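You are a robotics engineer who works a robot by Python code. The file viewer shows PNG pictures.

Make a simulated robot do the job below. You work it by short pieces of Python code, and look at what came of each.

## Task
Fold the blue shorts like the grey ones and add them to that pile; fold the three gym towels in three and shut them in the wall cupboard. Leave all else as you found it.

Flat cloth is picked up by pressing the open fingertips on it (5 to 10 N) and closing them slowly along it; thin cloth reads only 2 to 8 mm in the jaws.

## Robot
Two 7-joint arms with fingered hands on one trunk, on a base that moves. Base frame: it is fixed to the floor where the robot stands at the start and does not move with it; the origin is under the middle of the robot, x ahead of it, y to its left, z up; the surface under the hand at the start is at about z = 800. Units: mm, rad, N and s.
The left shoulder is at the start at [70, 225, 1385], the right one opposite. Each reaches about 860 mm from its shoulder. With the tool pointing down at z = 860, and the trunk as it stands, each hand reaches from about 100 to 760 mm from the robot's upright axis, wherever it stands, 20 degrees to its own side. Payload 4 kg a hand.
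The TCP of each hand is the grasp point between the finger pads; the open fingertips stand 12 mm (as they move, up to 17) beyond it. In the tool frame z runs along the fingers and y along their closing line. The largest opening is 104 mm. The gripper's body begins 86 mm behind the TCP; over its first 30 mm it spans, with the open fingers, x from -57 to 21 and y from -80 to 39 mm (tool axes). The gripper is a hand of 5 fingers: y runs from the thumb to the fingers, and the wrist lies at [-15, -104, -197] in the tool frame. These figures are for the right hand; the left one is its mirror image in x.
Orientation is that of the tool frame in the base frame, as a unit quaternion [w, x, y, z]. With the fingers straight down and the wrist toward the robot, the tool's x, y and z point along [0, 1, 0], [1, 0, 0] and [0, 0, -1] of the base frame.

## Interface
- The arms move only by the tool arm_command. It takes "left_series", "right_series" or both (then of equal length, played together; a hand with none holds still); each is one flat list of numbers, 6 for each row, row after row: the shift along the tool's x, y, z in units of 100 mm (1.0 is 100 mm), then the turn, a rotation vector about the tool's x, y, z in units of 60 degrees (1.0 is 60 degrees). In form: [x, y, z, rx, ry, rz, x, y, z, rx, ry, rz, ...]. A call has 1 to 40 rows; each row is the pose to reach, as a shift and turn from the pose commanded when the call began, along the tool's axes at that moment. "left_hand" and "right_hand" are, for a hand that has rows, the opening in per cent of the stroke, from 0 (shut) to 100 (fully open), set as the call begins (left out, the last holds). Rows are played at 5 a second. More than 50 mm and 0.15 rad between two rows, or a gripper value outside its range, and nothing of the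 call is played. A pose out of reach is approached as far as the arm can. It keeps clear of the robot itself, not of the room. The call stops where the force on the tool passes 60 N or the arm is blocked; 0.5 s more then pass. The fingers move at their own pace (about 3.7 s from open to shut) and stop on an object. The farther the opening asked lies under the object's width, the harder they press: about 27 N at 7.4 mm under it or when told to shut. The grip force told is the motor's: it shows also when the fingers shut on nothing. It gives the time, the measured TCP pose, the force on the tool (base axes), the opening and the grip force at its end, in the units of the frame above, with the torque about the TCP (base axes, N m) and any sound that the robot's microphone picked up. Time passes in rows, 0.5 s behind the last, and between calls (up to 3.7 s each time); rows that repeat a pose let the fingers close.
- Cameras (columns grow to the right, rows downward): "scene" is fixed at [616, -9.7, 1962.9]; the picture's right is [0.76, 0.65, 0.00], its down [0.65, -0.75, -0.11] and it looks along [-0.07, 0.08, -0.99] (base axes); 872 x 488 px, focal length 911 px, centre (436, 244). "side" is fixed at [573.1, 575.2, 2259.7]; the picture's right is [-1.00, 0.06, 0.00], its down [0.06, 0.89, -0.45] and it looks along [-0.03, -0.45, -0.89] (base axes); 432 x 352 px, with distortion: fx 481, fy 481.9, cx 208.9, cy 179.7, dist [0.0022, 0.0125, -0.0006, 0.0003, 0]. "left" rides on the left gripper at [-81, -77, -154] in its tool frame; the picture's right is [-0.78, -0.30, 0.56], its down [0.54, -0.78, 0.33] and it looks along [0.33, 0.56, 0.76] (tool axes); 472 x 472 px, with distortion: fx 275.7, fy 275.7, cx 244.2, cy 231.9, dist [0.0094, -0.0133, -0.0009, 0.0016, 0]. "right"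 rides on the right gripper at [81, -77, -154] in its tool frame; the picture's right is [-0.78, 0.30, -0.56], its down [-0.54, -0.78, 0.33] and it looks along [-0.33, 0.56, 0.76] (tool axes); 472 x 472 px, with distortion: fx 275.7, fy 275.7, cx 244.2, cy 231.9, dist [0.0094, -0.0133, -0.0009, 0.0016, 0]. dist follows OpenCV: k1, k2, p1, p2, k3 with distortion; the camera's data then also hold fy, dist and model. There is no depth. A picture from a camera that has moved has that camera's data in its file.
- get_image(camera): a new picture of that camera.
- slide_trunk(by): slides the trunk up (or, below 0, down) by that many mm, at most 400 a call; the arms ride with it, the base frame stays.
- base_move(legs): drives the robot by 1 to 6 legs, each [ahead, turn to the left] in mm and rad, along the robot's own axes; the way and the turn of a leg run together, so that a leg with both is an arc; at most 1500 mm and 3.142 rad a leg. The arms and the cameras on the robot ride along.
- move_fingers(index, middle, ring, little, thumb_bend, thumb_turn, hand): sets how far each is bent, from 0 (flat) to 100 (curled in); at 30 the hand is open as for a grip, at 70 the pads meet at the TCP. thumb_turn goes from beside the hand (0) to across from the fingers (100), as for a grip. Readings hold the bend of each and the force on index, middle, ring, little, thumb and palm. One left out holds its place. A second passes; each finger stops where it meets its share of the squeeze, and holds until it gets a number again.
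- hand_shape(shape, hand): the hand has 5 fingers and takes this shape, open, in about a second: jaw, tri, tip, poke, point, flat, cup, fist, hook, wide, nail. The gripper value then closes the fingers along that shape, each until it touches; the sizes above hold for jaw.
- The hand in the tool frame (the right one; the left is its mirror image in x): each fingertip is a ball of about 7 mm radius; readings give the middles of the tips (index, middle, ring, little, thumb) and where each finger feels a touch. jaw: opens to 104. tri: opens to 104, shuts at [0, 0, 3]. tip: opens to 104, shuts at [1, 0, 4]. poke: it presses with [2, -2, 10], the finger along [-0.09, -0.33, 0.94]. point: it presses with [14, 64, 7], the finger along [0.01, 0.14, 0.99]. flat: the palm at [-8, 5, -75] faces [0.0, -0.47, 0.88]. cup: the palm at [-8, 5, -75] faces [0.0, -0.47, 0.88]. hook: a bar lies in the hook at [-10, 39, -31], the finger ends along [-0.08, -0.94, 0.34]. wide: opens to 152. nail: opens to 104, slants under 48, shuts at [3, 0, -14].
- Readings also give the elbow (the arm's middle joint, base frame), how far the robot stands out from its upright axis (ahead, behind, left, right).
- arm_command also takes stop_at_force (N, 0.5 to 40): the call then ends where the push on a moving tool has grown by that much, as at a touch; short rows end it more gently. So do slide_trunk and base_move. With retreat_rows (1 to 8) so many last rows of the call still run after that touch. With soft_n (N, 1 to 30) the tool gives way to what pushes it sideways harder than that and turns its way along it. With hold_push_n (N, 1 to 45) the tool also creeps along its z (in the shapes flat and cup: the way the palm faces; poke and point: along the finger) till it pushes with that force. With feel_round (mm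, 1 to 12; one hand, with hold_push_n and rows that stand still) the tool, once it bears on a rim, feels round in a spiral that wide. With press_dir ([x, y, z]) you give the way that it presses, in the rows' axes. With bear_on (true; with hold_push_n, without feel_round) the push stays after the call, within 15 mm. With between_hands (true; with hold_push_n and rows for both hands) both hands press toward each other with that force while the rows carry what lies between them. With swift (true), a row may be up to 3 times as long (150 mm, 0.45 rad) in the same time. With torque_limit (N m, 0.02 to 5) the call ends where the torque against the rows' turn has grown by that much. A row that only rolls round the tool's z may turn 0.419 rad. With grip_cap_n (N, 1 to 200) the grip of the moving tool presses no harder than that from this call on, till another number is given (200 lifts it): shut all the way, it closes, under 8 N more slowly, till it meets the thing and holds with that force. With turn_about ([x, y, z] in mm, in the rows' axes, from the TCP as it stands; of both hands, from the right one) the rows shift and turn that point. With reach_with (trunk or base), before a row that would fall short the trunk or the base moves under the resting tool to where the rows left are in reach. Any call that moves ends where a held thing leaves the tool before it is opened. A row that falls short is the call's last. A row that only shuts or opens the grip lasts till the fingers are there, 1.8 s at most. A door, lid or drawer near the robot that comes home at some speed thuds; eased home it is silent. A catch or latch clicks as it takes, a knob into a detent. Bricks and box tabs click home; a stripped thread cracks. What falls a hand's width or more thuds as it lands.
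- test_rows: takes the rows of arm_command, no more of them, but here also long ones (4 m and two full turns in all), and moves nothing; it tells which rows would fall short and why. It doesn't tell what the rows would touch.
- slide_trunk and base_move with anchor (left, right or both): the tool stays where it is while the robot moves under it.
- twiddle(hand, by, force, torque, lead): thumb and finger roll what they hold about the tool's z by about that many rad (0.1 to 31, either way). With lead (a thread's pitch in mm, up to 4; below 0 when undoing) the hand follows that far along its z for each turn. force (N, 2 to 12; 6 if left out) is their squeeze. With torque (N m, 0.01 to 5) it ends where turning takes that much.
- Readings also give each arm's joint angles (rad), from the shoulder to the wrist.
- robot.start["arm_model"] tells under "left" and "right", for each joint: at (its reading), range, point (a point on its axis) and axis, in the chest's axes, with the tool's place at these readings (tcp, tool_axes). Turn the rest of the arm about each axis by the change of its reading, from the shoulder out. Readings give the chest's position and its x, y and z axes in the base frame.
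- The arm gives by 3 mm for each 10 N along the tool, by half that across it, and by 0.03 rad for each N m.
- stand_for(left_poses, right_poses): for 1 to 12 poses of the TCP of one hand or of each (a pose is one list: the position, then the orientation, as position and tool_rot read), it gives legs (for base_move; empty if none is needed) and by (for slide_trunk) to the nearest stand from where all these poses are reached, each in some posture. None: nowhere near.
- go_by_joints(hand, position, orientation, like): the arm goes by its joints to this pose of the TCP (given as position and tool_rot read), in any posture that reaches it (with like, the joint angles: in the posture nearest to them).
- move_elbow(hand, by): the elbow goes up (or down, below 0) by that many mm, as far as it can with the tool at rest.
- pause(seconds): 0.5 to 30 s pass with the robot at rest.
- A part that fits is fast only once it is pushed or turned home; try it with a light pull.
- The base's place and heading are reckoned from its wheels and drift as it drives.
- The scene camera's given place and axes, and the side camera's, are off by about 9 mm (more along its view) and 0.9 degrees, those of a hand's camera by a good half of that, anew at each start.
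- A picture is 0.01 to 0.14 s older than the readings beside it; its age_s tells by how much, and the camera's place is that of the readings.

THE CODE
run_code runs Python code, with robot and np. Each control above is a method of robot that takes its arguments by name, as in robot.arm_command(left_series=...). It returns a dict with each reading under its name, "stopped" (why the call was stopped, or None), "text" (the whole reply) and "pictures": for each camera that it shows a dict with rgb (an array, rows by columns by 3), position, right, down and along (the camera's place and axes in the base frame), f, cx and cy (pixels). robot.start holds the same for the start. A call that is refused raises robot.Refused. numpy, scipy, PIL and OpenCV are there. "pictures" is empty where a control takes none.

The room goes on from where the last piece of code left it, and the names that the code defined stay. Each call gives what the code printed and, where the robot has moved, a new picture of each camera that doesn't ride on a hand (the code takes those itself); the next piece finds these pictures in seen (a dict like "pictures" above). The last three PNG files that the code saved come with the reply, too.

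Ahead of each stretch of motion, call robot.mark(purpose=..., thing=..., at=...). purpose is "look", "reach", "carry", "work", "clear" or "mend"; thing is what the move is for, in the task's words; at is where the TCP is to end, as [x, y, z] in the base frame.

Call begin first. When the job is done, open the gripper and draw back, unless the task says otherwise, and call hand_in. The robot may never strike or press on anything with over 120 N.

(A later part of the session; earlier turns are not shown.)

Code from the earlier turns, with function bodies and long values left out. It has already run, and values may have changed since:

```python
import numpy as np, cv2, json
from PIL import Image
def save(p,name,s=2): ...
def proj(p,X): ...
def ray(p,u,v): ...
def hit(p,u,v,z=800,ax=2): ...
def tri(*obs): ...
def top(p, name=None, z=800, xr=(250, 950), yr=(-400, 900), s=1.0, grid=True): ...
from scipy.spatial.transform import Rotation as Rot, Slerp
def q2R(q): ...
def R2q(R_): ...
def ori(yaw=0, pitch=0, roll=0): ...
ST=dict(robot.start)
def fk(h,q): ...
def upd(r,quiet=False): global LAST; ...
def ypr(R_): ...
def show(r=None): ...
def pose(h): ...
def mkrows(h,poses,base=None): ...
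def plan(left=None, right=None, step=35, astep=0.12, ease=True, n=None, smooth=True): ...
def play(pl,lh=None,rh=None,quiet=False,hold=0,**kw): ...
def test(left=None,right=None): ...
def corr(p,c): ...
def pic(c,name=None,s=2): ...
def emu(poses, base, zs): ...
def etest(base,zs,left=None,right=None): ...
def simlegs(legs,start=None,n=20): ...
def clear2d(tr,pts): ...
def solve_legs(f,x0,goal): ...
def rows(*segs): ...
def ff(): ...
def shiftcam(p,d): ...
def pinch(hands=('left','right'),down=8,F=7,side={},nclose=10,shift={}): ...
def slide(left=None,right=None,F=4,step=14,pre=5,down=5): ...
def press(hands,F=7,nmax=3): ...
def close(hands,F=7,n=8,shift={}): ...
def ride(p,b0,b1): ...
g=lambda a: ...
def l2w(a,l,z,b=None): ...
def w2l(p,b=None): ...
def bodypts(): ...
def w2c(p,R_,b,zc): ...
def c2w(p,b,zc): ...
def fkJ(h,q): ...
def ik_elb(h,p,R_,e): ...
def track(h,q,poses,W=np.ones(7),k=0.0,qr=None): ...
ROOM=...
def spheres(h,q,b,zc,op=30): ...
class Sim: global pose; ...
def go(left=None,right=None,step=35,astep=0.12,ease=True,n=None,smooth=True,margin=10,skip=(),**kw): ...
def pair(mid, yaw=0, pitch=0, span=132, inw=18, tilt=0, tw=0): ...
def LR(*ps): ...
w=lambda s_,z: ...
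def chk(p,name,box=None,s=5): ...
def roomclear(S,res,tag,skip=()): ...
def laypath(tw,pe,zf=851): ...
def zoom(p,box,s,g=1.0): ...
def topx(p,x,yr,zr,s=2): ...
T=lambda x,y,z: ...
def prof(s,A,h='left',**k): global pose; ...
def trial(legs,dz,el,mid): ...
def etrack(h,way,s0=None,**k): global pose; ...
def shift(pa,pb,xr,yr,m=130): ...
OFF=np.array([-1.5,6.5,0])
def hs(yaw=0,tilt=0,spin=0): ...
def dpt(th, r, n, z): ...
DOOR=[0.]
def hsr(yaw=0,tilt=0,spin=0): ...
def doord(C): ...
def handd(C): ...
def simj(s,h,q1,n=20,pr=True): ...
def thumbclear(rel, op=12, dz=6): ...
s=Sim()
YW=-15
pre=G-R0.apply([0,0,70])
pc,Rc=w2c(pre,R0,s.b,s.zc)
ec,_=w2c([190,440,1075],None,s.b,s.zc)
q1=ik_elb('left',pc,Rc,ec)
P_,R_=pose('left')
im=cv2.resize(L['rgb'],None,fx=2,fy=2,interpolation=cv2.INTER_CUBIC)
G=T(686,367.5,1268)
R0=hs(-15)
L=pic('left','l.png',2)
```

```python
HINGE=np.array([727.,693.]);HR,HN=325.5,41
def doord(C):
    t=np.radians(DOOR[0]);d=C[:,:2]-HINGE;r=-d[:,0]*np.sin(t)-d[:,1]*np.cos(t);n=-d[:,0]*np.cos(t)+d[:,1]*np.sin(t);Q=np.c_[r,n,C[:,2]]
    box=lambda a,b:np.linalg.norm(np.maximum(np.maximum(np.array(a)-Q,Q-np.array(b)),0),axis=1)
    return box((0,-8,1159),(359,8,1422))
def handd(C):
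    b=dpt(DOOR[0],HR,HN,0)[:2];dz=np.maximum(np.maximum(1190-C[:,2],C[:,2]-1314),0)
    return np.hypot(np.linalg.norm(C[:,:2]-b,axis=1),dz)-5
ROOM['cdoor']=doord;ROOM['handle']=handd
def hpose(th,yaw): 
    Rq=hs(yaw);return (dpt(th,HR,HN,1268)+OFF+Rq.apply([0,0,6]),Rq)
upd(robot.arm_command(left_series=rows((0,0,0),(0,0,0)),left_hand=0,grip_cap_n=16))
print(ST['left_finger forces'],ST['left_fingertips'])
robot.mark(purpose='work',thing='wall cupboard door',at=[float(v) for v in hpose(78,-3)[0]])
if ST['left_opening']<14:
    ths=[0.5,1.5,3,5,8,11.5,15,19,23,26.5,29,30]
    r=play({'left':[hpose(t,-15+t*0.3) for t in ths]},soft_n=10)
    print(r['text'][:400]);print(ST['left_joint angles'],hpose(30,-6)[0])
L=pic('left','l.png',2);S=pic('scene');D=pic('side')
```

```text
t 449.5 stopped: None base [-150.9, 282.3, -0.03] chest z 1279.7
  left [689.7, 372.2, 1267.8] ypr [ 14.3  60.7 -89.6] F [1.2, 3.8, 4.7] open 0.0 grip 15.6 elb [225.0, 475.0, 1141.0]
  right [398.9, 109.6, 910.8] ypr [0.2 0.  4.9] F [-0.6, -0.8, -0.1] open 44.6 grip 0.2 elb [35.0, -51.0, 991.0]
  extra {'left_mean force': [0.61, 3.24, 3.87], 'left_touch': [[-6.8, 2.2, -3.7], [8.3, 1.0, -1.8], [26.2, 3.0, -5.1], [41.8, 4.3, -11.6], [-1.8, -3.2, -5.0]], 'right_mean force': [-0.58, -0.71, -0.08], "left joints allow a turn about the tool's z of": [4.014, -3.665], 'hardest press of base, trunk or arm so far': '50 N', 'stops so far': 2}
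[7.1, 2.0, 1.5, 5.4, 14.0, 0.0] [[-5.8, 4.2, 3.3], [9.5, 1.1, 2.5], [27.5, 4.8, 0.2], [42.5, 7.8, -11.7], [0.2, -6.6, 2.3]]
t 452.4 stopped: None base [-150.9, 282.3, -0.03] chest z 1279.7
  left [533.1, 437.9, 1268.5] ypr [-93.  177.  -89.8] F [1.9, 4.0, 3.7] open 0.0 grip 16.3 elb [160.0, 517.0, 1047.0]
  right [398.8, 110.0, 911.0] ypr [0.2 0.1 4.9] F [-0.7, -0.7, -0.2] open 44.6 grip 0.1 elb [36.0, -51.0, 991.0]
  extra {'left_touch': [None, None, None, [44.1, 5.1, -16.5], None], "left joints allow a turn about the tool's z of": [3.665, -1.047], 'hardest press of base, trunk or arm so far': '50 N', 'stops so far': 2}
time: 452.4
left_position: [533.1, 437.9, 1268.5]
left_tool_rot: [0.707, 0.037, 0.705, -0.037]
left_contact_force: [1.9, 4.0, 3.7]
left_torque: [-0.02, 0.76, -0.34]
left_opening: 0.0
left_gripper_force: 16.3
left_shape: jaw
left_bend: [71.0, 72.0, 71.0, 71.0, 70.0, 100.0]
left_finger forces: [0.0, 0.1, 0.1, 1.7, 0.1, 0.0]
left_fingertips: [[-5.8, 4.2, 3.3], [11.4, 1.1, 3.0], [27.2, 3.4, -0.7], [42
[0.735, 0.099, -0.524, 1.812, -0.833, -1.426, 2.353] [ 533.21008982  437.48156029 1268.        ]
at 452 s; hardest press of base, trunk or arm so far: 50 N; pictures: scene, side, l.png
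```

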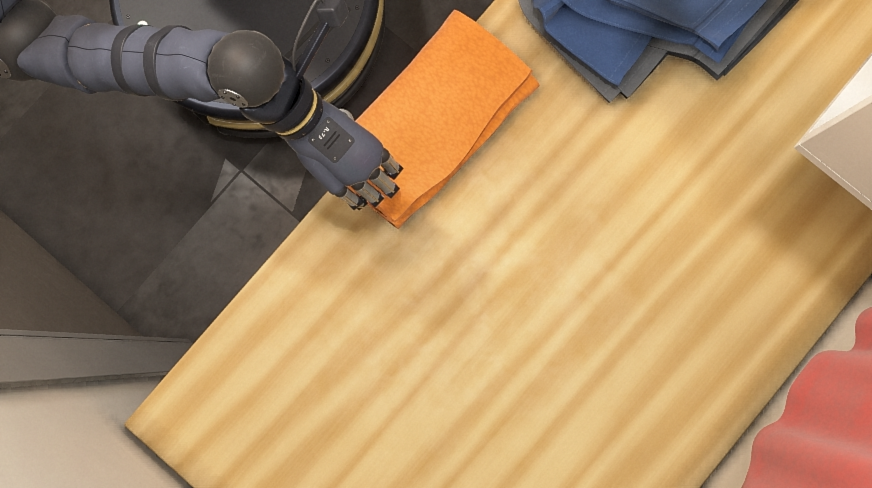

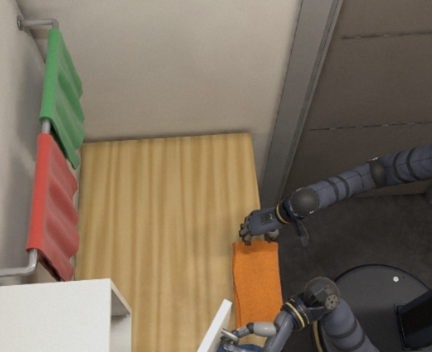

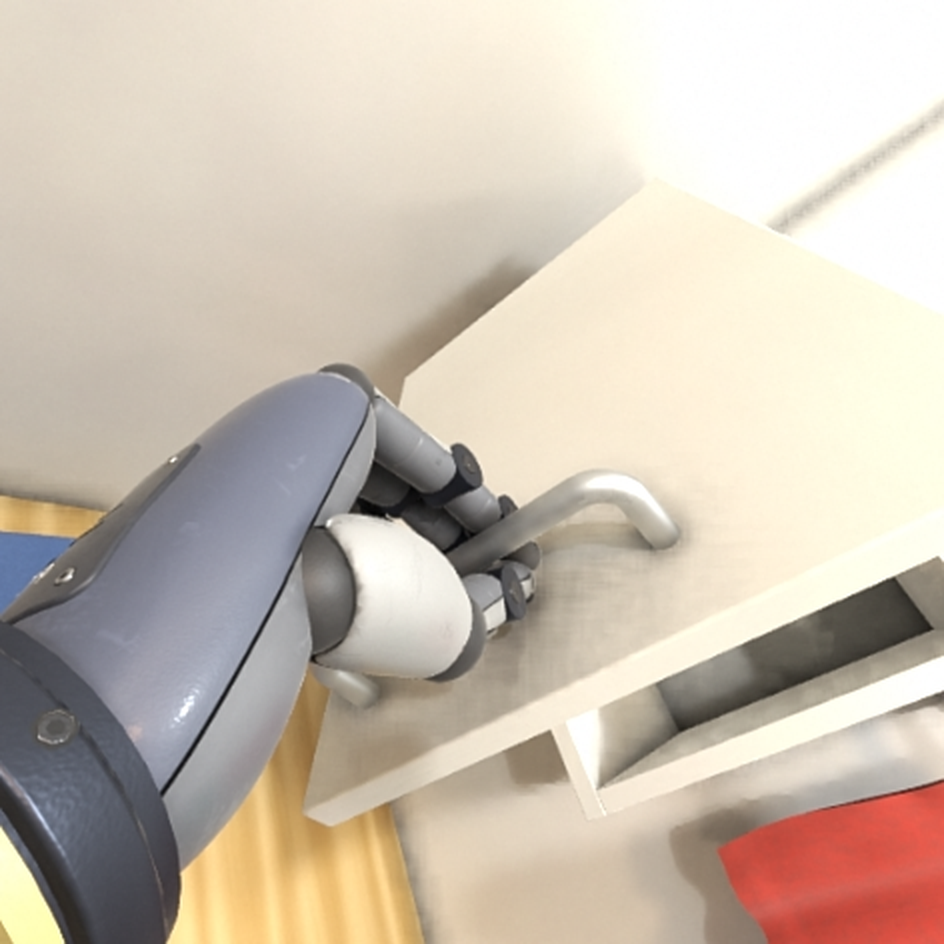

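```python
Lt=dict(L);Lt['position']=L['position']-OFF
Image.fromarray(zoom(D,(180,285,260,352),12)).save('b.png')
print('L: outer bottom corner',hit(Lt,303/2-.25,815/2-.25,1161),'inner',hit(Lt,331/2-.25,827/2-.25,1161),'hinge bottom',hit(Lt,405/2,378/2,1161),'hinge top',hit(Lt,655/2,180/2,719,0))
print('side top corners',hit(D,224.5,299,1422),hit(D,231.5,302.3,1422),hit(D,197,351,1422),hit(D,205,351,1422))
print('pred',dpt(30,359,8,0),dpt(30,359,-8,0))
print('cup front right bottom',hit(Lt,588/2,820/2,735,0),hit(Lt,598/2,790/2,735,0),'back inner corner',tri((Lt,679/2,730/2),(Lt,679/2,730/2)) if 0 else hit(Lt,679/2,730/2,1177),'ceiling',hit(Lt,935/2,628/2,351,1), hit(Lt,679/2,730/2,351,1))
s=Sim();s.op['left']=5
for th in range(40,81,10):
    DOOR[0]=th;s.go(left=[hpose(th,-6+(th-30)*0.1)])
    print(th,s.q['left'].round(2),c2w(fk('left',s.q['left'])[2][3],s.b,s.zc).round(),s.res.get('Lwall'),s.warn[-1:]);s.res={}
DOOR[0]=30
```

```text
L: outer bottom corner [ 530.1  387.4 1161. ] inner [ 541.6  380.7 1161. ] hinge bottom [ 722.3  701.8 1161. ] hinge top [ 719.   695.4 1418.5]
side top corners [ 536.8  384.5 1422. ] [ 525.2  391.  1422. ] [ 589.   466.5 1422. ] [ 575.8  467.4 1422. ]
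pred [540.57179677 386.09688004   0.        ] [554.42820323 378.09688004   0.        ]
cup front right bottom [ 735.   334.7 1164.3] [ 735.   347.4 1178.3] back inner corner [ 957.3  353.6 1177. ] ceiling [ 943.1  351.  1405.5] [1040.4  351.  1152.7]
40 [ 0.65  0.17 -0.49  2.   -0.8  -1.48  2.28] [ 138.  547. 1030.] (156, 'l1', 'upper') []
50 [ 0.56  0.27 -0.41  2.17 -0.74 -1.51  2.23] [ 113.  580. 1018.] (123, 'l1', 'upper') []
60 [ 0.47  0.38 -0.29  2.28 -0.64 -1.5   2.21] [  86.  617. 1013.] (86, 'l1', 'upper') []
70 [ 0.37  0.49 -0.12  2.34 -0.5  -1.45  2.22] [  55.  654. 1015.] (48, 'l1', 'upper') []
80 [ 0.28  0.59  0.06  2.33 -0.36 -1.36  2.23] [  25.  686. 1022.] (16, 'l1', 'upper') []
at 452 s; hardest press of base, trunk or arm so far: 50 N; pictures: b.png
```

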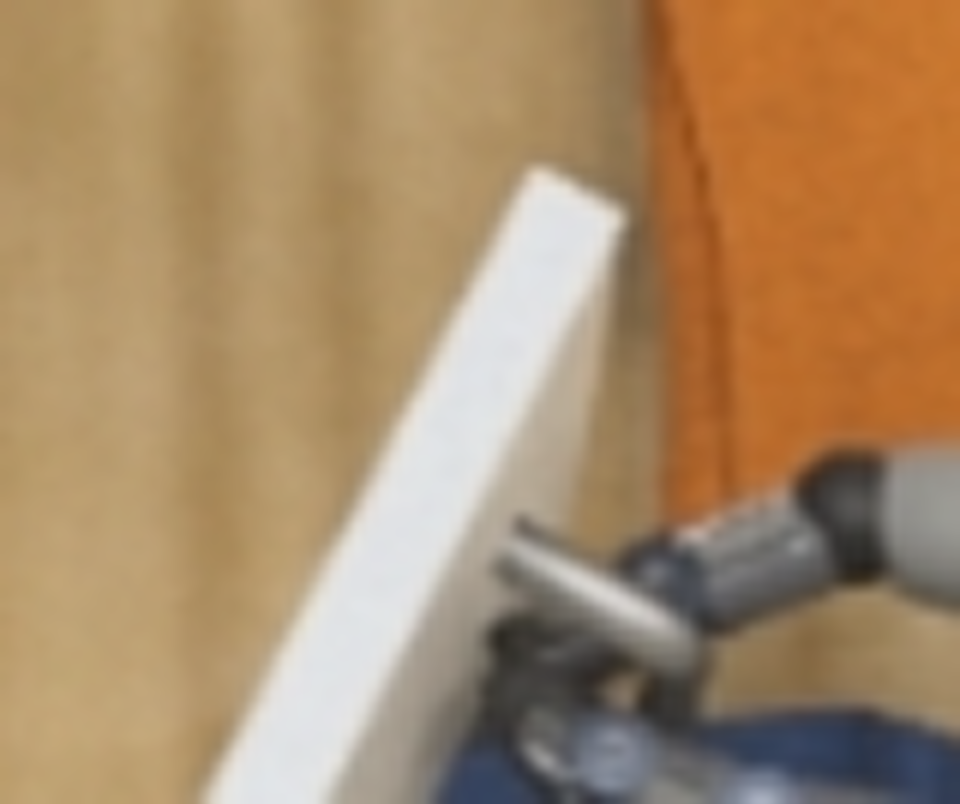

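```python
HINGE=np.array([723.,693.]);HR,HN=325.5,37
def doord(C):
    t=np.radians(DOOR[0]);d=C[:,:2]-HINGE;r=-d[:,0]*np.sin(t)-d[:,1]*np.cos(t);n=-d[:,0]*np.cos(t)+d[:,1]*np.sin(t);Q=np.c_[r,n,C[:,2]]
    box=lambda a,b:np.linalg.norm(np.maximum(np.maximum(np.array(a)-Q,Q-np.array(b)),0),axis=1)
    return box((0,-11,1159),(359,4,1422))
ROOM['cdoor']=doord
def st(s,tag):
    print(tag,s.q['left'].round(2),'elb',c2w(fk('left',s.q['left'])[2][3],s.b,s.zc).round(),{k:v for k,v in s.res.items() if v[0]<25 and k!='self'},s.warn[-1:]);s.res={};s.warn=[]
for tuck in(0,1):
    print('tuck',tuck)
    s=Sim();s.op['left']=5;DOOR[0]=30
    if tuck: s.elbow('left',-15);st(s,'tucked')
    for th in range(40,66,5):
        DOOR[0]=th;s.go(left=[hpose(th,-6+(th-30)*0.2)])
    s.res={};st(s,'pulled');s.op['left']=25
    p,Rq=s.p['left']
    s.go(left=[(p-Rq.apply([0,0,35]),Rq)]);st(s,'retreat')
    s.go(left=[(dpt(65,385,-20,1262)+OFF,hs(5,0,15)),(dpt(65,372,-65,1250)+OFF,hs(12,0,35)),(dpt(65,325,-80,1240)+OFF,hs(18,0,60))]);st(s,'round')
    for th in(72,80,87):
        DOOR[0]=th;s.go(left=[(dpt(th,325,-68,1235)+OFF,hs(18-(th-65)*.3,0,75))]);st(s,f'push{th}')
DOOR[0]=32
print(ypr(hs(0,0,90)),ypr(hs(0,0,-90)))
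```

```text
tuck 0
pulled [ 0.45  0.4  -0.26  2.3  -0.67 -1.53  2.21] elb [  79.  623. 1012.] {} []
retreat [ 0.39  0.41 -0.25  2.42 -0.68 -1.59  2.18] elb [  63.  628. 1005.] {'handle': (9, 'l0', 'tip'), 'cdoor': (12, 'l0', 'tip')} []
round [ 0.62  0.45 -0.82  1.91 -1.32 -1.46  1.82] elb [ 116.  631. 1040.] {'handle': (15, 'l0', 'tip'), 'cdoor': (-5, 'l10', 'fing')} []
push72 [ 0.52  0.75 -0.81  2.09 -1.25 -1.35  1.75] elb [  68.  715. 1068.] {'Lwall': (-12, 'l2', 'upper'), 'cdoor': (-2, 'l2', 'fing')} []
push80 [ 0.42  0.93 -0.75  2.17 -1.21 -1.33  1.89] elb [  31.  759. 1097.] {'Lwall': (-48, 'l1', 'upper'), 'cdoor': (4, 'l1', 'fing')} []
push87 [ 0.33  1.11 -0.69  2.2  -1.17 -1.32  2.05] elb [   0.  793. 1135.] {'Lwall': (-48, 'l0', 'upper'), 'cdoor': (6, 'l1', 'tip')} []
tuck 1
tucked [ 0.66 -0.06 -0.39  1.8  -0.94 -1.29  2.24] elb [ 142.  473. 1032.] {'handle': (0, 'lE', 'tip'), 'cdoor': (15, 'lE', 'tip')} []
pulled [ 0.41  0.19 -0.13  2.3  -0.74 -1.38  2.03] elb [ 74. 559. 989.] {} []
retreat [ 0.34  0.19 -0.13  2.42 -0.74 -1.43  2.  ] elb [ 56. 561. 981.] {'handle': (9, 'l0', 'tip'), 'cdoor': (12, 'l0', 'tip')} []
round [ 0.48  0.31 -0.62  1.91 -1.44 -1.26  1.78] elb [  89.  589. 1005.] {'handle': (15, 'l0', 'tip'), 'cdoor': (-5, 'l10', 'fing')} []
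push72 [ 0.35  0.59 -0.57  2.09 -1.35 -1.13  1.69] elb [  42.  675. 1021.] {'cdoor': (-2, 'l2', 'fing')} []
push80 [ 0.23  0.75 -0.47  2.17 -1.29 -1.11  1.81] elb [   6.  721. 1043.] {'Lwall': (-19, 'l1', 'upper'), 'cdoor': (4, 'l1', 'fing')} []
push87 [ 0.11  0.9  -0.36  2.2  -1.25 -1.09  1.96] elb [ -25.  758. 1073.] {'Lwall': (-48, 'l1', 'upper'), 'cdoor': (6, 'l1', 'tip')} []
[-0. 90. -0.] [180. -90.  -0.]
at 452 s; hardest press of base, trunk or arm so far: 50 N; pictures: none, as the robot has not moved
```

```python
for TH,sp,yw,tl in((66,-15,8,0),(66,-25,8,-10),(72,-20,8,-10)):
    print('---',TH,sp,yw,tl)
    s=Sim();s.op['left']=5;DOOR[0]=30
    s.elbow('left',-17);s.res={}
    for th in np.linspace(36,TH,7):
        DOOR[0]=th;s.go(left=[hpose(th,-6+(th-30)*0.15)])
    s.res={};st(s,'pulled');s.op['left']=22;DOOR[0]=TH+1
    p,Rq=s.p['left']
    s.go(left=[(p-Rq.apply([0,0,32]),Rq),(dpt(TH,382,8,1262)+OFF,hs(yw/2,tl/2,sp/3)),(dpt(TH,380,-35,1255)+OFF,hs(yw,tl,sp/2)),(dpt(TH,335,-48,1250)+OFF,hs(yw,tl,sp*.7))]);st(s,'round')
    for th in(77,82,87):
        DOOR[0]=th;s.go(left=[(dpt(th,335,-42,1250)+OFF,hs(yw,tl,sp))]);st(s,f'push{th}')
    Lq,Rq_=pair(T(305,205,815),0,70,130,0)
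    s.go(left=[(T(375,560,1215),hs(5,-10,0)),(T(370,400,1080),hs(0,-20,45)),(T(320,290,880),ori(0,70,0)),(Lq[0],Lq[1])]);st(s,'down')
DOOR[0]=32
```

```text
--- 66 -15 8 0
pulled [ 0.39  0.15 -0.07  2.32 -0.69 -1.33  1.97] elb [ 68. 548. 985.] {} []
round [ 0.48 -0.13 -0.29  2.11 -1.12 -1.46  2.21] elb [ 91. 452. 998.] {'handle': (3, 'l0', 'tip'), 'cdoor': (-2, 'l5', 'fing')} []
push77 [ 0.43 -0.07 -0.13  2.28 -0.94 -1.47  2.12] elb [ 79. 476. 989.] {'cdoor': (5, 'l2', 'tip')} []
push82 [ 0.41 -0.02 -0.05  2.33 -0.85 -1.46  2.08] elb [ 75. 492. 985.] {'cdoor': (5, 'l0', 'tip')} []
push87 [ 0.4   0.03  0.04  2.35 -0.75 -1.45  2.05] elb [ 72. 510. 983.] {'cdoor': (5, 'l0', 'tip')} []
down [ 0.08  0.11 -1.14  1.13 -1.93 -1.33  2.21] elb [-38. 524. 952.] {'cdoor': (15, 'l0', 'tip')} []
--- 66 -25 8 -10
pulled [ 0.39  0.15 -0.07  2.32 -0.69 -1.33  1.97] elb [ 68. 548. 985.] {} []
round [ 0.61 -0.19 -0.24  2.1  -1.05 -1.68  2.07] elb [ 123.  431. 1025.] {'handle': (3, 'l0', 'tip'), 'cdoor': (-2, 'l5', 'fing')} []
push77 [ 0.6  -0.16 -0.06  2.25 -0.91 -1.73  1.99] elb [ 125.  446. 1023.] {'cdoor': (5, 'l2', 'tip')} []
push82 [ 0.6  -0.12  0.02  2.3  -0.84 -1.73  1.94] elb [ 125.  460. 1020.] {'cdoor': (5, 'l0', 'tip')} []
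push87 [ 0.6  -0.08  0.11  2.32 -0.75 -1.72  1.89] elb [ 127.  475. 1019.] {'cdoor': (4, 'l0', 'tip')} []
down [ 0.08  0.11 -1.13  1.13 -1.94 -1.33  2.21] elb [-40. 523. 952.] {'cdoor': (11, 'l0', 'tip')} []
--- 72 -20 8 -10
pulled [ 0.36  0.2   0.03  2.34 -0.6  -1.31  1.96] elb [ 59. 568. 984.] {} []
round [ 0.57 -0.09 -0.22  2.2  -0.98 -1.69  2.01] elb [ 117.  465. 1014.] {'handle': (3, 'l0', 'tip'), 'cdoor': (2, 'l5', 'fing')} ['l2:err0 j4']
push77 [ 0.58 -0.09 -0.1   2.26 -0.89 -1.72  1.98] elb [ 120.  468. 1015.] {'cdoor': (5, 'l1', 'tip')} []
push82 [ 0.57 -0.05 -0.03  2.3  -0.82 -1.72  1.94] elb [ 119.  483. 1012.] {'cdoor': (5, 'l0', 'tip')} []
push87 [ 0.56 -0.01  0.06  2.33 -0.74 -1.71  1.9 ] elb [ 118.  498. 1011.] {'cdoor': (4, 'l0', 'tip')} []
down [ 0.1   0.12 -1.17  1.13 -1.91 -1.35  2.2 ] elb [-34. 525. 952.] {'cdoor': (13, 'l0', 'tip')} []
at 452 s; hardest press of base, trunk or arm so far: 50 N; pictures: none, as the robot has not moved
```

```python
ths=[31.5,34,37.5,41.5,45.5,49.5,53.5,57,60,62.5,64,65]
p0=pose('left')[0];d0=p0-hpose(30,-6)[0];print(d0)
r=play({'left':[(hpose(t,-6+(t-30)*0.17)[0]+d0*(1-(t-30)/35),hs(-6+(t-30)*0.17)) for t in ths]},soft_n=10)
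print(ST['left_joint angles'],ST['left_finger forces'])
L=pic('left','l.png',2);S=pic('scene');D=pic('side')
```

```text
[0.42580857 2.41843971 0.5       ]
t 455.4 stopped: None base [-150.9, 282.3, -0.03] chest z 1279.7
  left [417.3, 596.1, 1266.8] ypr [ 90.   -0.  -89.9] F [2.9, 3.1, 5.8] open 0.0 grip 16.2 elb [74.0, 609.0, 1004.0]
  right [399.0, 109.7, 910.8] ypr [0.2 0.  4.9] F [-0.8, -0.5, -0.2] open 44.6 grip 0.1 elb [35.0, -51.0, 991.0]
  extra {'left_touch': [[-8.8, 4.6, -12.6], None, None, [41.9, 5.0, -13.2], None], "left joints allow a turn about the tool's z of": [6.283, -1.222], 'hardest press of base, trunk or arm so far': '50 N', 'stops so far': 2}
[0.419, 0.358, -0.197, 2.314, -0.656, -1.475, 2.161] [0.6, 0.0, 0.1, 4.0, 0.0, 0.0]
at 455 s; hardest press of base, trunk or arm so far: 50 N; pictures: scene, side, l.png
```

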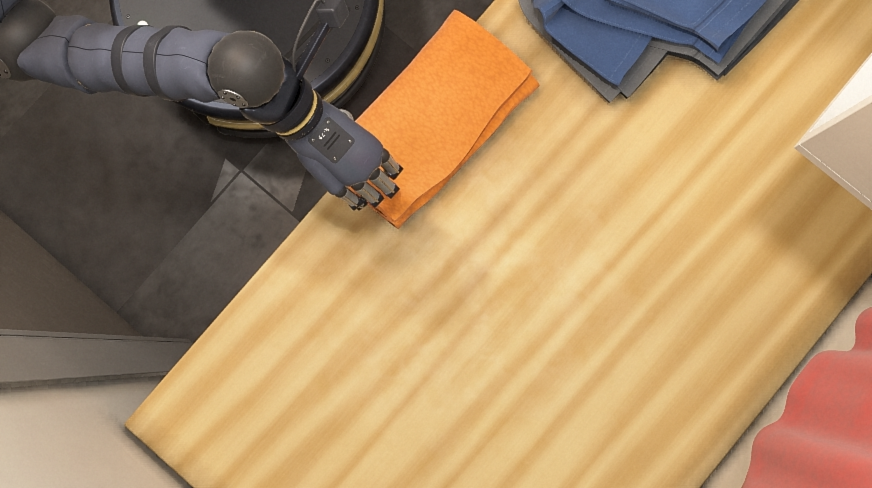

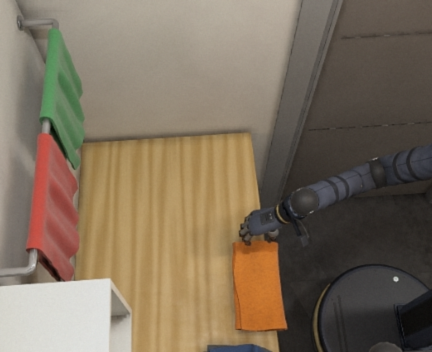

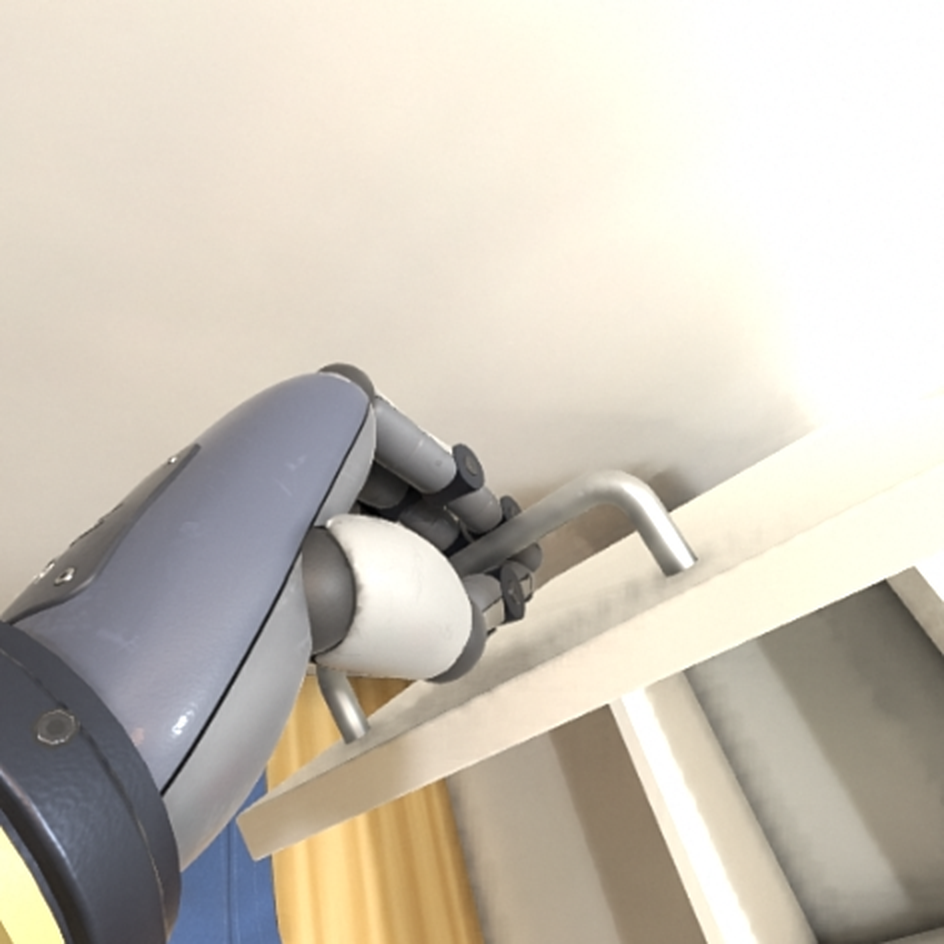

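```python
Lt=dict(L);Lt['position']=L['position']-OFF
a=hit(Lt,236/2-.25,820/2-.25,1162);b=hit(Lt,254/2-.25,860/2-.25,1162);print(a,b,'pred',dpt(66,359,4,0),dpt(66,359,-11,0))
print('angle',np.degrees(np.arctan2(HINGE[0]-a[0],HINGE[1]-a[1]))-.6)
print('floor front',hit(Lt,625/2,697/2,735,0),hit(Lt,735/2,940/2,735,0),'floor back',hit(Lt,685/2,672/2,1178),hit(Lt,815/2,940/2,1178),'ceil front',hit(Lt,914/2,567/2,735,0),hit(Lt,886/2,580/2,1406))
TH=66;DOOR[0]=TH;s=Sim();s.op['left']=24
p,Rq=s.p['left'];yw,tl,sp=8,-3,-15
W1=[(p-Rq.apply([0,0,33]),Rq),(dpt(TH,385,12,1263)+OFF,hs(3,0,-4)),(dpt(TH,385,-35,1256)+OFF,hs(yw,tl,-8)),(dpt(TH,345,-52,1250)+OFF,hs(yw,tl,-11))]
s.go(left=W1,step=22);st(s,'round')
for th in(72,77,82,87):
    DOOR[0]=th;s.go(left=[(dpt(th,335,-40,1250)+OFF,hs(yw,tl,sp))]);st(s,f'push{th}')
DOOR[0]=TH
t=test(left=W1+[(dpt(87,335,-40,1250)+OFF,hs(yw,tl,sp))])
```

```text
[ 390.   546.9 1162. ] [ 395.7  534.8 1162. ] pred [393.41023413 550.63572697   0.        ] [399.51128378 536.9325451    0.        ]
angle 65.71107733592717
floor front [ 735.   584.8 1176.9] [ 735.   423.5 1180.6] floor back [ 952.5  615.7 1178. ] [ 939.6  370.5 1178. ] ceil front [ 735.   583.6 1405.7] [ 959.9  617.2 1406. ]
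round [ 0.57  0.04 -0.43  2.13 -1.01 -1.72  2.26] elb [ 119.  505. 1012.] {'handle': (2, 'l0', 'tip'), 'cdoor': (4, 'l0', 'tip')} []
push72 [ 0.53  0.09 -0.31  2.23 -0.89 -1.71  2.23] elb [ 110.  525. 1006.] {'cdoor': (3, 'l1', 'tip')} []
push77 [ 0.5   0.14 -0.24  2.28 -0.83 -1.7   2.21] elb [ 100.  542. 1002.] {'cdoor': (2, 'l0', 'tip')} []
push82 [ 0.47  0.19 -0.15  2.33 -0.75 -1.68  2.18] elb [ 91. 559. 999.] {'cdoor': (2, 'l0', 'tip')} []
push87 [ 0.44  0.24 -0.06  2.35 -0.66 -1.65  2.16] elb [ 82. 576. 997.] {'cdoor': (2, 'l0', 'tip')} []
every row is in reach
at 455 s; hardest press of base, trunk or arm so far: 50 N; pictures: scene, side
```

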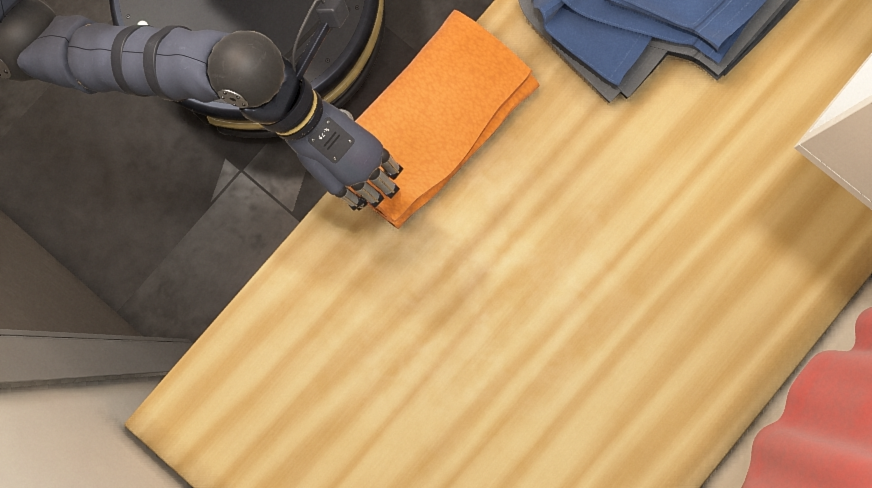

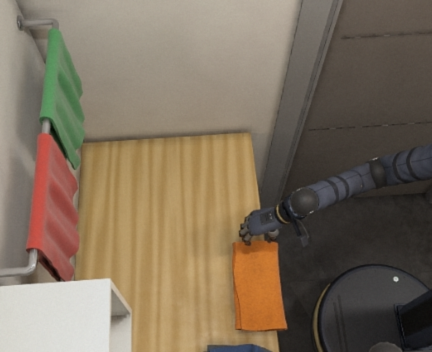

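```python
upd(robot.arm_command(left_series=rows((0,0,0)),left_hand=25,grip_cap_n=200),True);print(ST['left_opening'])
p,Rq=pose('left')
W1=[(p-Rq.apply([0,0,35]),Rq),(dpt(TH,391,12,1263)+OFF,hs(3,0,-4)),(dpt(TH,391,-35,1256)+OFF,hs(yw,tl,-8)),(dpt(TH,348,-56,1250)+OFF,hs(yw,tl,-11))]
W2=[(dpt(th,338,n_,1250)+OFF,hs(yw,tl,sp)) for th,n_ in((68,-50),(70.5,-46),(73.2,-43),(76,-42),(78.5,-42),(80.6,-42),(82.3,-42),(83.5,-42),(84.2,-42))]
pl=plan(left=W1,step=20);pl['left']+=W2
r=play(pl);print(ST['left_joint angles'],ST['left_finger forces'])
L=pic('left','l.png',2);S=pic('scene');D=pic('side')
```

```text
25.8
t 461.3 stopped: None base [-151.0, 282.3, -0.03] chest z 1280.5
  left [390.8, 623.1, 1249.7] ypr [177.4 -79.2 -74.7] F [1.2, 2.7, 3.0] open 25.8 grip 0.2 elb [85.0, 564.0, 997.0]
  right [399.3, 110.1, 911.1] ypr [-0.2 -0.   5.2] F [-0.3, -0.3, -0.4] open 44.6 grip 0.1 elb [35.0, -50.0, 991.0]
  extra {"left joints allow a turn about the tool's z of": [4.189, -1.047], 'hardest press of base, trunk or arm so far': '50 N', 'stops so far': 2}
[0.443, 0.211, -0.108, 2.353, -0.705, -1.669, 2.171] [0.0, 0.1, 0.1, 0.1, 0.0, 0.1]
at 461 s; hardest press of base, trunk or arm so far: 50 N; pictures: scene, side, l.png
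```

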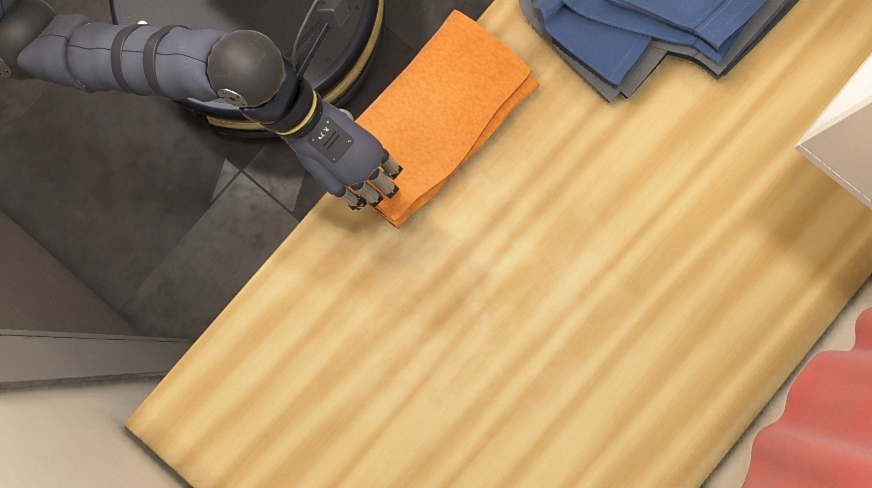

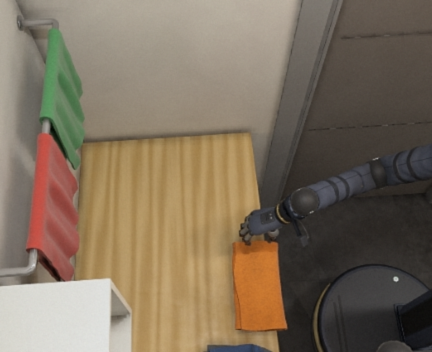

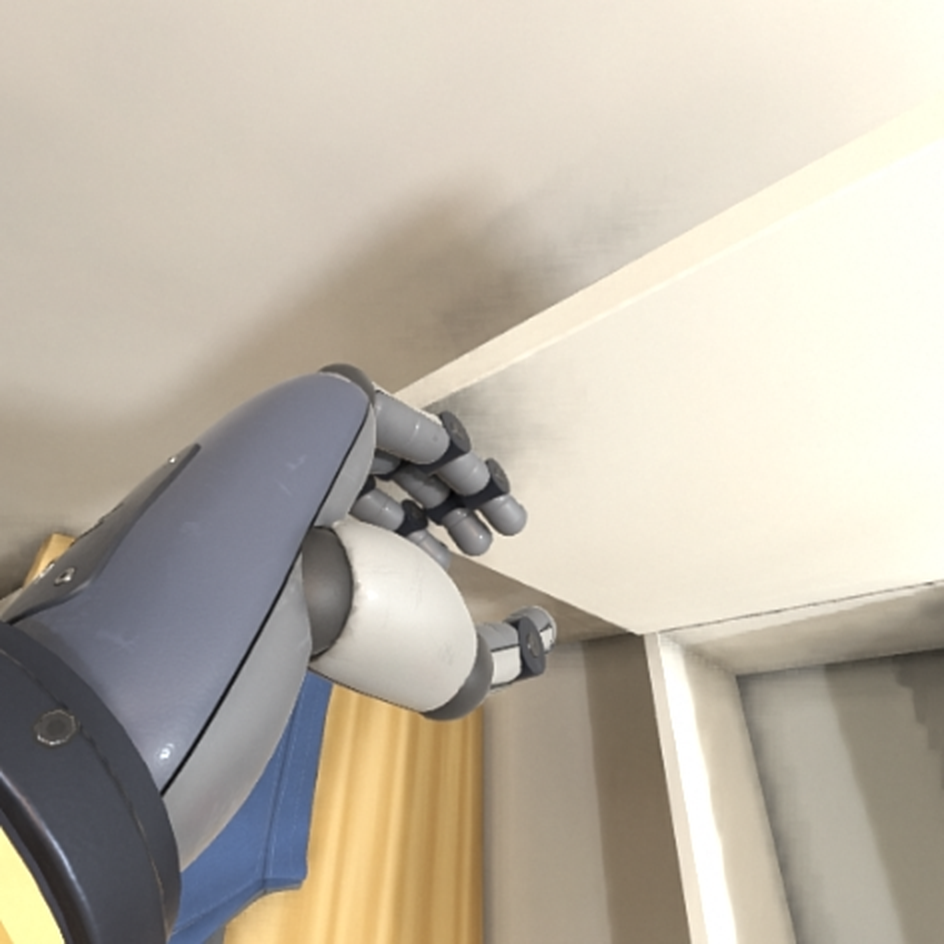

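```python
Lt=dict(L);Lt['position']=L['position']-OFF
print('free edge inner',[hit(Lt,u/2,v/2,362,0) for u,v in((500,360),(700,262),(900,165))],'outer',[hit(Lt,u/2,v/2,361,0) for u,v in((500,335),(900,118))])
print('bottom edge',[hit(Lt,u/2,v/2,1162) for u,v in((470,556),(560,597),(642,634))])
print('inner left',hit(Lt,658/2,641/2,735,0),hit(Lt,737/2,676/2,1178),hit(Lt,940/2,586/2,735,0),'floor back',hit(Lt,796/2,940/2,1178))
D=pic('side');Rr_=pic('right','r.png',2)
a=top(S,None,z=812,xr=(290,560),yr=(20,400),s=3);b=top(D,None,z=812,xr=(290,560),yr=(20,400),s=3)
Image.fromarray(np.vstack([a,b])).save('a.png')
```

```text
free edge inner [array([ 362. ,  675.2, 1274. ]), array([ 362. ,  672. , 1341.8]), array([ 362. ,  669.7, 1387.6])] outer [array([ 361. ,  685.7, 1274.9]), array([ 361. ,  683.4, 1392.6])]
bottom edge [array([ 484.2,  676. , 1162. ]), array([ 586.9,  680.1, 1162. ]), array([ 728.3,  686.1, 1162. ])]
inner left [ 735.   679.6 1173. ] [ 949.9  686.3 1178. ] [ 735.   682.7 1380.2] floor back [ 941.9  453.4 1178. ]
at 461 s; hardest press of base, trunk or arm so far: 50 N; pictures: r.png, a.png
```

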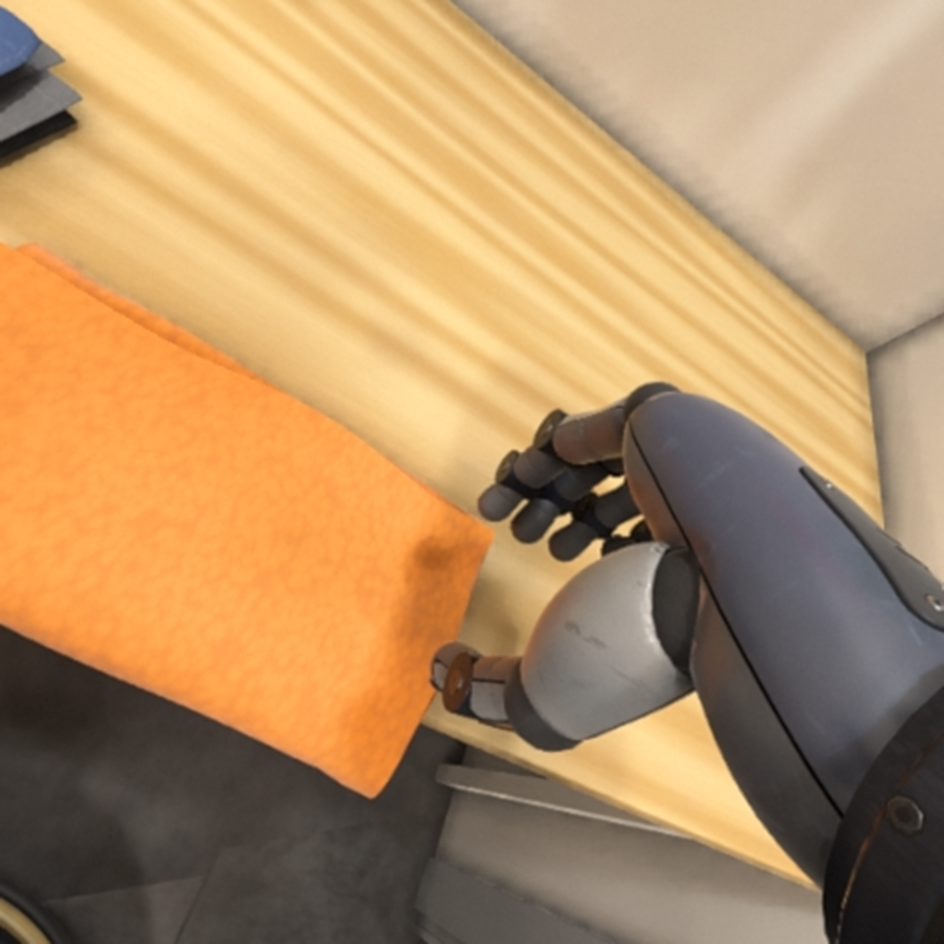

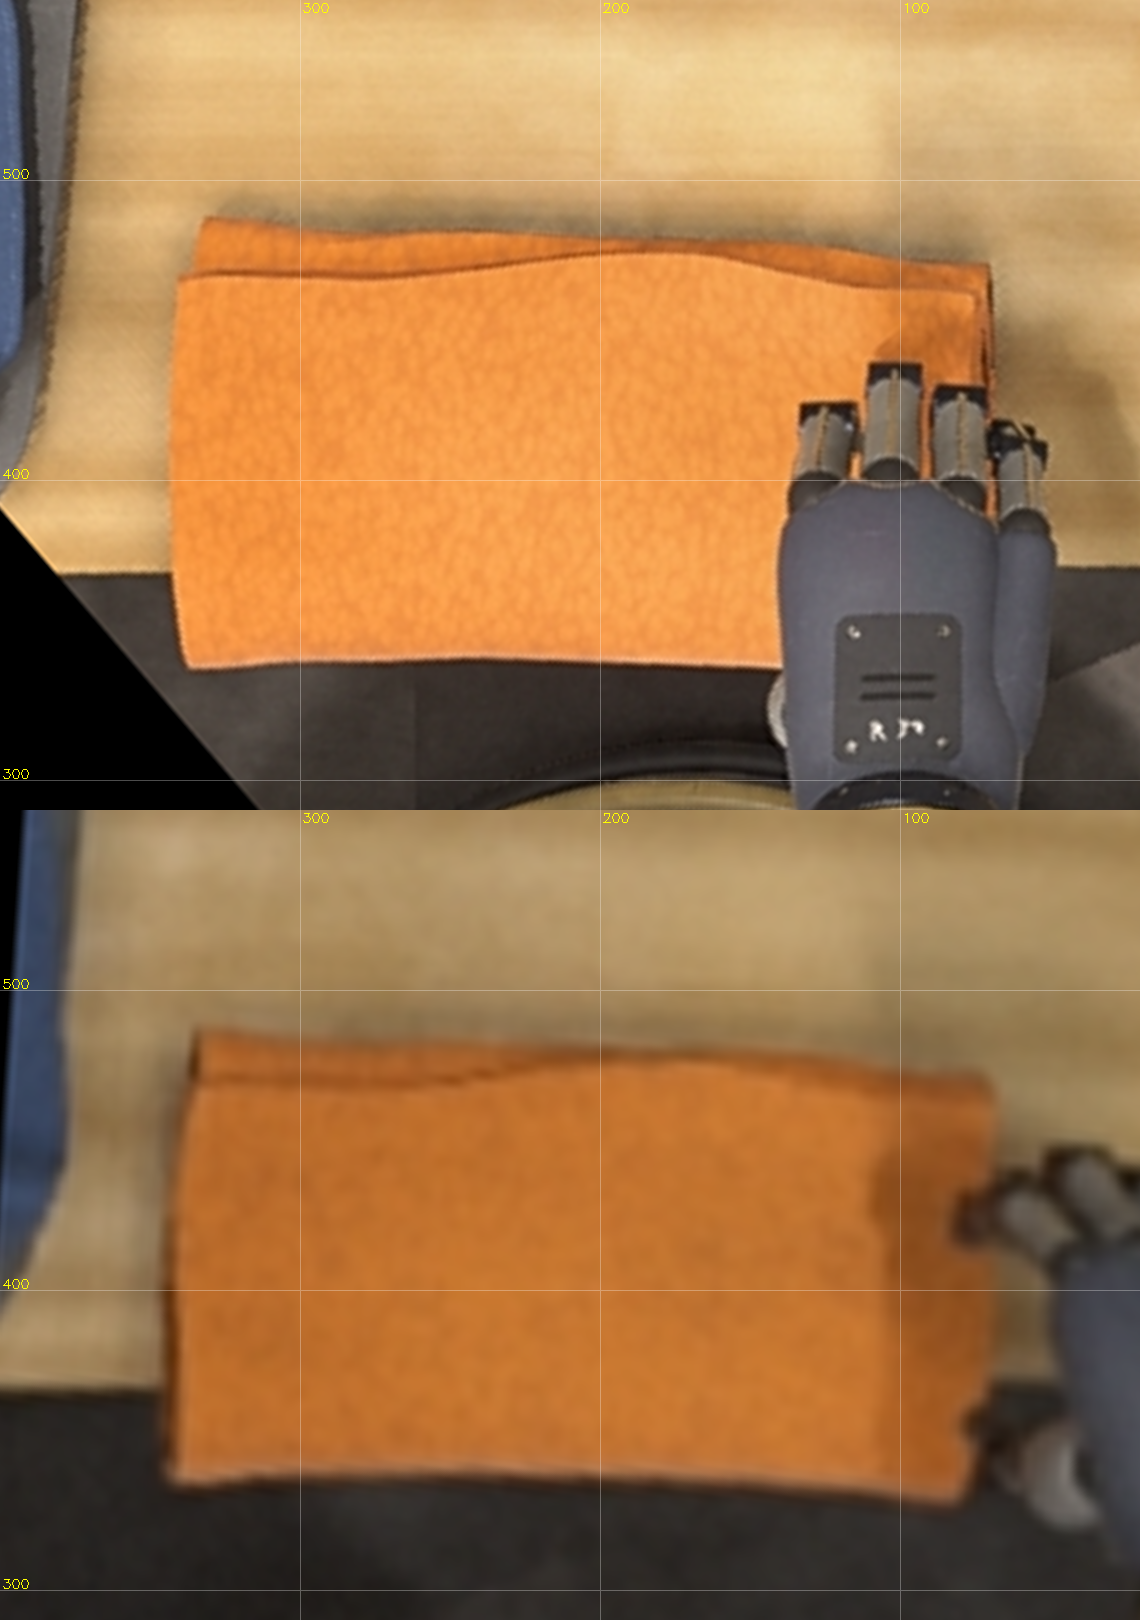

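```python
DOOR[0]=88
ROOM.pop('cup',None)
ROOM.update(cfloor=((735,334,1162),(965,694,1178)),cceil=((735,334,1406),(965,694,1422)),cright=((735,334,1162),(965,349,1422)),cleft=((735,680,1162),(965,694,1422)),cback=((945,334,1162),(965,694,1422)),pile=((375,372,800),(670,700,852)))
print(ST['stands out'])
def duo(mid,pl_,pr_,span=130,yaw=0,il=0,ir=0):
    e=Rot.from_euler('z',yaw,degrees=True).apply([0,1,0]);mid=np.array(mid,float)
    return (mid+e*span/2,ori(yaw,pl_)*Rot.from_euler('y',-il,degrees=True)),(mid-e*span/2,ori(yaw,pr_)*Rot.from_euler('y',ir,degrees=True))
def body(b,x,y,z): return c2w([x,y,0],b,z)
SK={('table','thumb'),('table','fing')}
goal=np.array([170,200,np.radians(25)])+[OFF[0],OFF[1],0]
legs=solve_legs(lambda x:[[x[0],x[1]],[x[0],x[2]]],[170,-.5,.9],goal);print(np.round(legs,3))
for dl,dr in((0,17),(17,0)):
    print('---',dl,dr)
    s=Sim();s.skip=SK;s.op={'left':50,'right':60}
    A=duo(T(300,207,825),47+dl,47+dr,136)
    s.go(left=[(T(372,550,1215),hs(5,-10,0)),(T(365,420,1080),hs(0,-25,45)),(T(310,300,900),ori(0,47+dl,-5)),A[0]],right=[(T(385,105,908),ori(0,10,3)),(T(335,100,890),ori(0,25+dr)),(T(300,120,850),ori(0,42+dr)),A[1]]).rep(30)
    s.go(**LR(duo(T(364,207,809),47+dl,47+dr,136))).rep(30);s.op={'left':16,'right':16}
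    s.go(**LR(duo(T(400,207,880),52+dl,52+dr,136),duo(T(400,230,1000),58+dl,58+dr,136),duo(body(s.b,500,10,1180),62+dl,62+dr,136,-6))).rep(30)
    s.trunk(120).rep(30);s.base(legs).rep(30)
    s.go(**LR(duo(T(690,500,1298),62+dl,62+dr,136,5),duo(T(780,512,1298),62+dl,62+dr,136),duo(T(880,512,1295),62+dl,62+dr,136))).rep(30)
    s.go(**LR(duo(T(870,512,1265),58+dl,58+dr,136),duo(T(835,512,1228),48+dl,48+dr,136),duo(T(805,512,1204),38+dl,38+dr,136))).rep(30)
    s.go(**LR(duo(T(750,512,1215),32+dl,32+dr,136),duo(T(660,490,1225),32+dl,32+dr,136,5))).rep(30)
```

```text
[620.0, 270.0, 410.0, 390.0]
[[170.977  -0.635]
 [170.977   1.101]]
--- 0 17
  clear {'cdoor': (24, 'l0', 'tip'), 'self': (2, '21', 'cam/cam')} elb {'l': [-14.0, 580.0, 965.0], 'r': [-177.0, 182.0, 989.0]} q6 [-1.25, 0.76] warn ['r16:err2 j2', 'r17:err8 j2'] ['r21:err7 j2'] 6
  clear {'self': (1, '0', 'cam/cam')} elb {'l': [22.0, 562.0, 969.0], 'r': [-115.0, 176.0, 974.0]} q6 [-1.14, 0.75] warn ['r0:err3 j2', 'r1:err0 j2'] ['r2:err0 j2'] 3
  clear {'self': (1, '0', 'cam/cam')} elb {'l': [88.0, 653.0, 1033.0], 'r': [-175.0, 194.0, 993.0]} q6 [-1.3, 0.07] warn ['r0:err0 j2', 'r1:err0 j2'] ['r12:err25 j2'] 13
  clear {} elb {'l': [88.0, 653.0, 1153.0], 'r': [-175.0, 194.0, 1113.0]} q6 [-1.3, 0.07] warn [] [] 0
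  clear {} elb {'l': [216.0, 645.0, 1153.0], 'r': [187.0, 117.0, 1113.0]} q6 [-1.3, 0.07] warn [] [] 0
  clear {'Lwall': (-7, 'l3', 'upper'), 'handle': (21, 'l6', 'fore'), 'cdoor': (-26, 'l7', 'fore'), 'cfloor': (26, 'r5', 'thumb'), 'cright': (-11, 'r6', 'palm'), 'self': (1, '10', 'cam/cam')} elb {'l': [351.0, 637.0, 1245.0], 'r': [444.0, 228.0, 1161.0]} q6 [-0.17, 0.71] warn ['r0:err39 j2', 'r1:err63 j2'] ['r10:err0 j2'] 11
  clear {'Lwall': (-8, 'l4', 'upper'), 'handle': (-6, 'l4', 'fore'), 'cdoor': (-46, 'l3', 'fore'), 'cfloor': (-4, 'r3', 'thumb'), 'cright': (6, 'r2', 'palm'), 'self': (1, '0', 'cam/cam')} elb {'l': [311.0, 711.0, 1325.0], 'r': [387.0, 208.0, 1127.0]} q6 [-0.45, 0.83] warn ['r0:err0 j2', 'r1:err19 j2'] ['r4:err26 j2'] 5
  clear {'Lwall': (-48, 'l3', 'upper'), 'handle': (-2, 'l0', 'fore'), 'cdoor': (-45, 'l1', 'fore'), 'cfloor': (2, 'r0', 'tip'), 'cright': (27, 'r0', 'palm'), 'self': (1, '5', 'cam/cam')} elb {'l': [217.0, 757.0, 1353.0], 'r': [314.0, 175.0, 1103.0]} q6 [-0.87, 1.11] warn ['r0:err17 j2', 'r1:err16 j2'] ['r5:err0 j2'] 6
--- 17 0
  clear {'cdoor': (24, 'l0', 'tip'), 'self': (-37, '18', 'cam/cam')} elb {'l': [-14.0, 558.0, 960.0], 'r': [-199.0, 185.0, 998.0]} q6 [-1.37, 0.33] warn ['r20:err3 j2', 'r21:err8 j2'] ['r21:err8 j2'] 2
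  clear {'self': (-3, '0', 'cam/cam')} elb {'l': [22.0, 533.0, 966.0], 'r': [-138.0, 182.0, 980.0]} q6 [-1.29, 0.29] warn ['r0:err4 j2', 'r1:err2 j2'] ['r2:err1 j2'] 3
  clear {'self': (1, '9', 'cam/cam')} elb {'l': [60.0, 667.0, 1026.0], 'r': [-70.0, 115.0, 956.0]} q6 [-1.12, -0.86] warn ['r0:err0 j2', 'r1:err0 j2'] ['r1:err0 j2'] 2
  clear {'self': (1, 'T0', 'cam/cam')} elb {'l': [60.0, 667.0, 1146.0], 'r': [-70.0, 115.0, 1076.0]} q6 [-1.12, -0.86] warn [] [] 0
  clear {'self': (1, 'B0', 'cam/cam')} elb {'l': [184.0, 645.0, 1146.0], 'r': [316.0, 93.0, 1076.0]} q6 [-1.12, -0.86] warn [] [] 0
  clear {'Lwall': (2, 'l3', 'upper'), 'handle': (29, 'l6', 'fore'), 'cdoor': (-21, 'l7', 'fore'), 'self': (-4, '4', 'cam/cam')} elb {'l': [357.0, 636.0, 1252.0], 'r': [470.0, 220.0, 1169.0]} q6 [-0.52, -0.87] warn ['r2:err0 j2', 'r3:err3 j2'] ['r7:err0 j2'] 6
  clear {'Lwall': (13, 'l4', 'upper'), 'handle': (21, 'l4', 'fore'), 'cdoor': (-26, 'l4', 'fore'), 'cfloor': (4, 'r4', 'tip'), 'cright': (28, 'r3', 'palm'), 'self': (-6, '3', 'cam/cam')} elb {'l': [284.0, 690.0, 1242.0], 'r': [421.0, 225.0, 1149.0]} q6 [-0.35, -1.13] warn ['r1:err0 j2', 'r2:err7 j2'] ['r4:err10 j2'] 4
  clear {'Lwall': (-46, 'l5', 'upper'), 'handle': (6, 'l1', 'fore'), 'cdoor': (-43, 'l1', 'fore'), 'cfloor': (8, 'l0', 'tip'), 'cright': (29, 'r1', 'palm'), 'self': (-5, '1', 'cam/cam')} elb {'l': [188.0, 748.0, 1294.0], 'r': [366.0, 202.0, 1120.0]} q6 [-0.8, -1.48] warn ['r0:err9 j2', 'r1:err13 j2'] ['r5:err0 j2'] 6
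at 461 s; hardest press of base, trunk or arm so far: 50 N; pictures: none, as the robot has not moved
```

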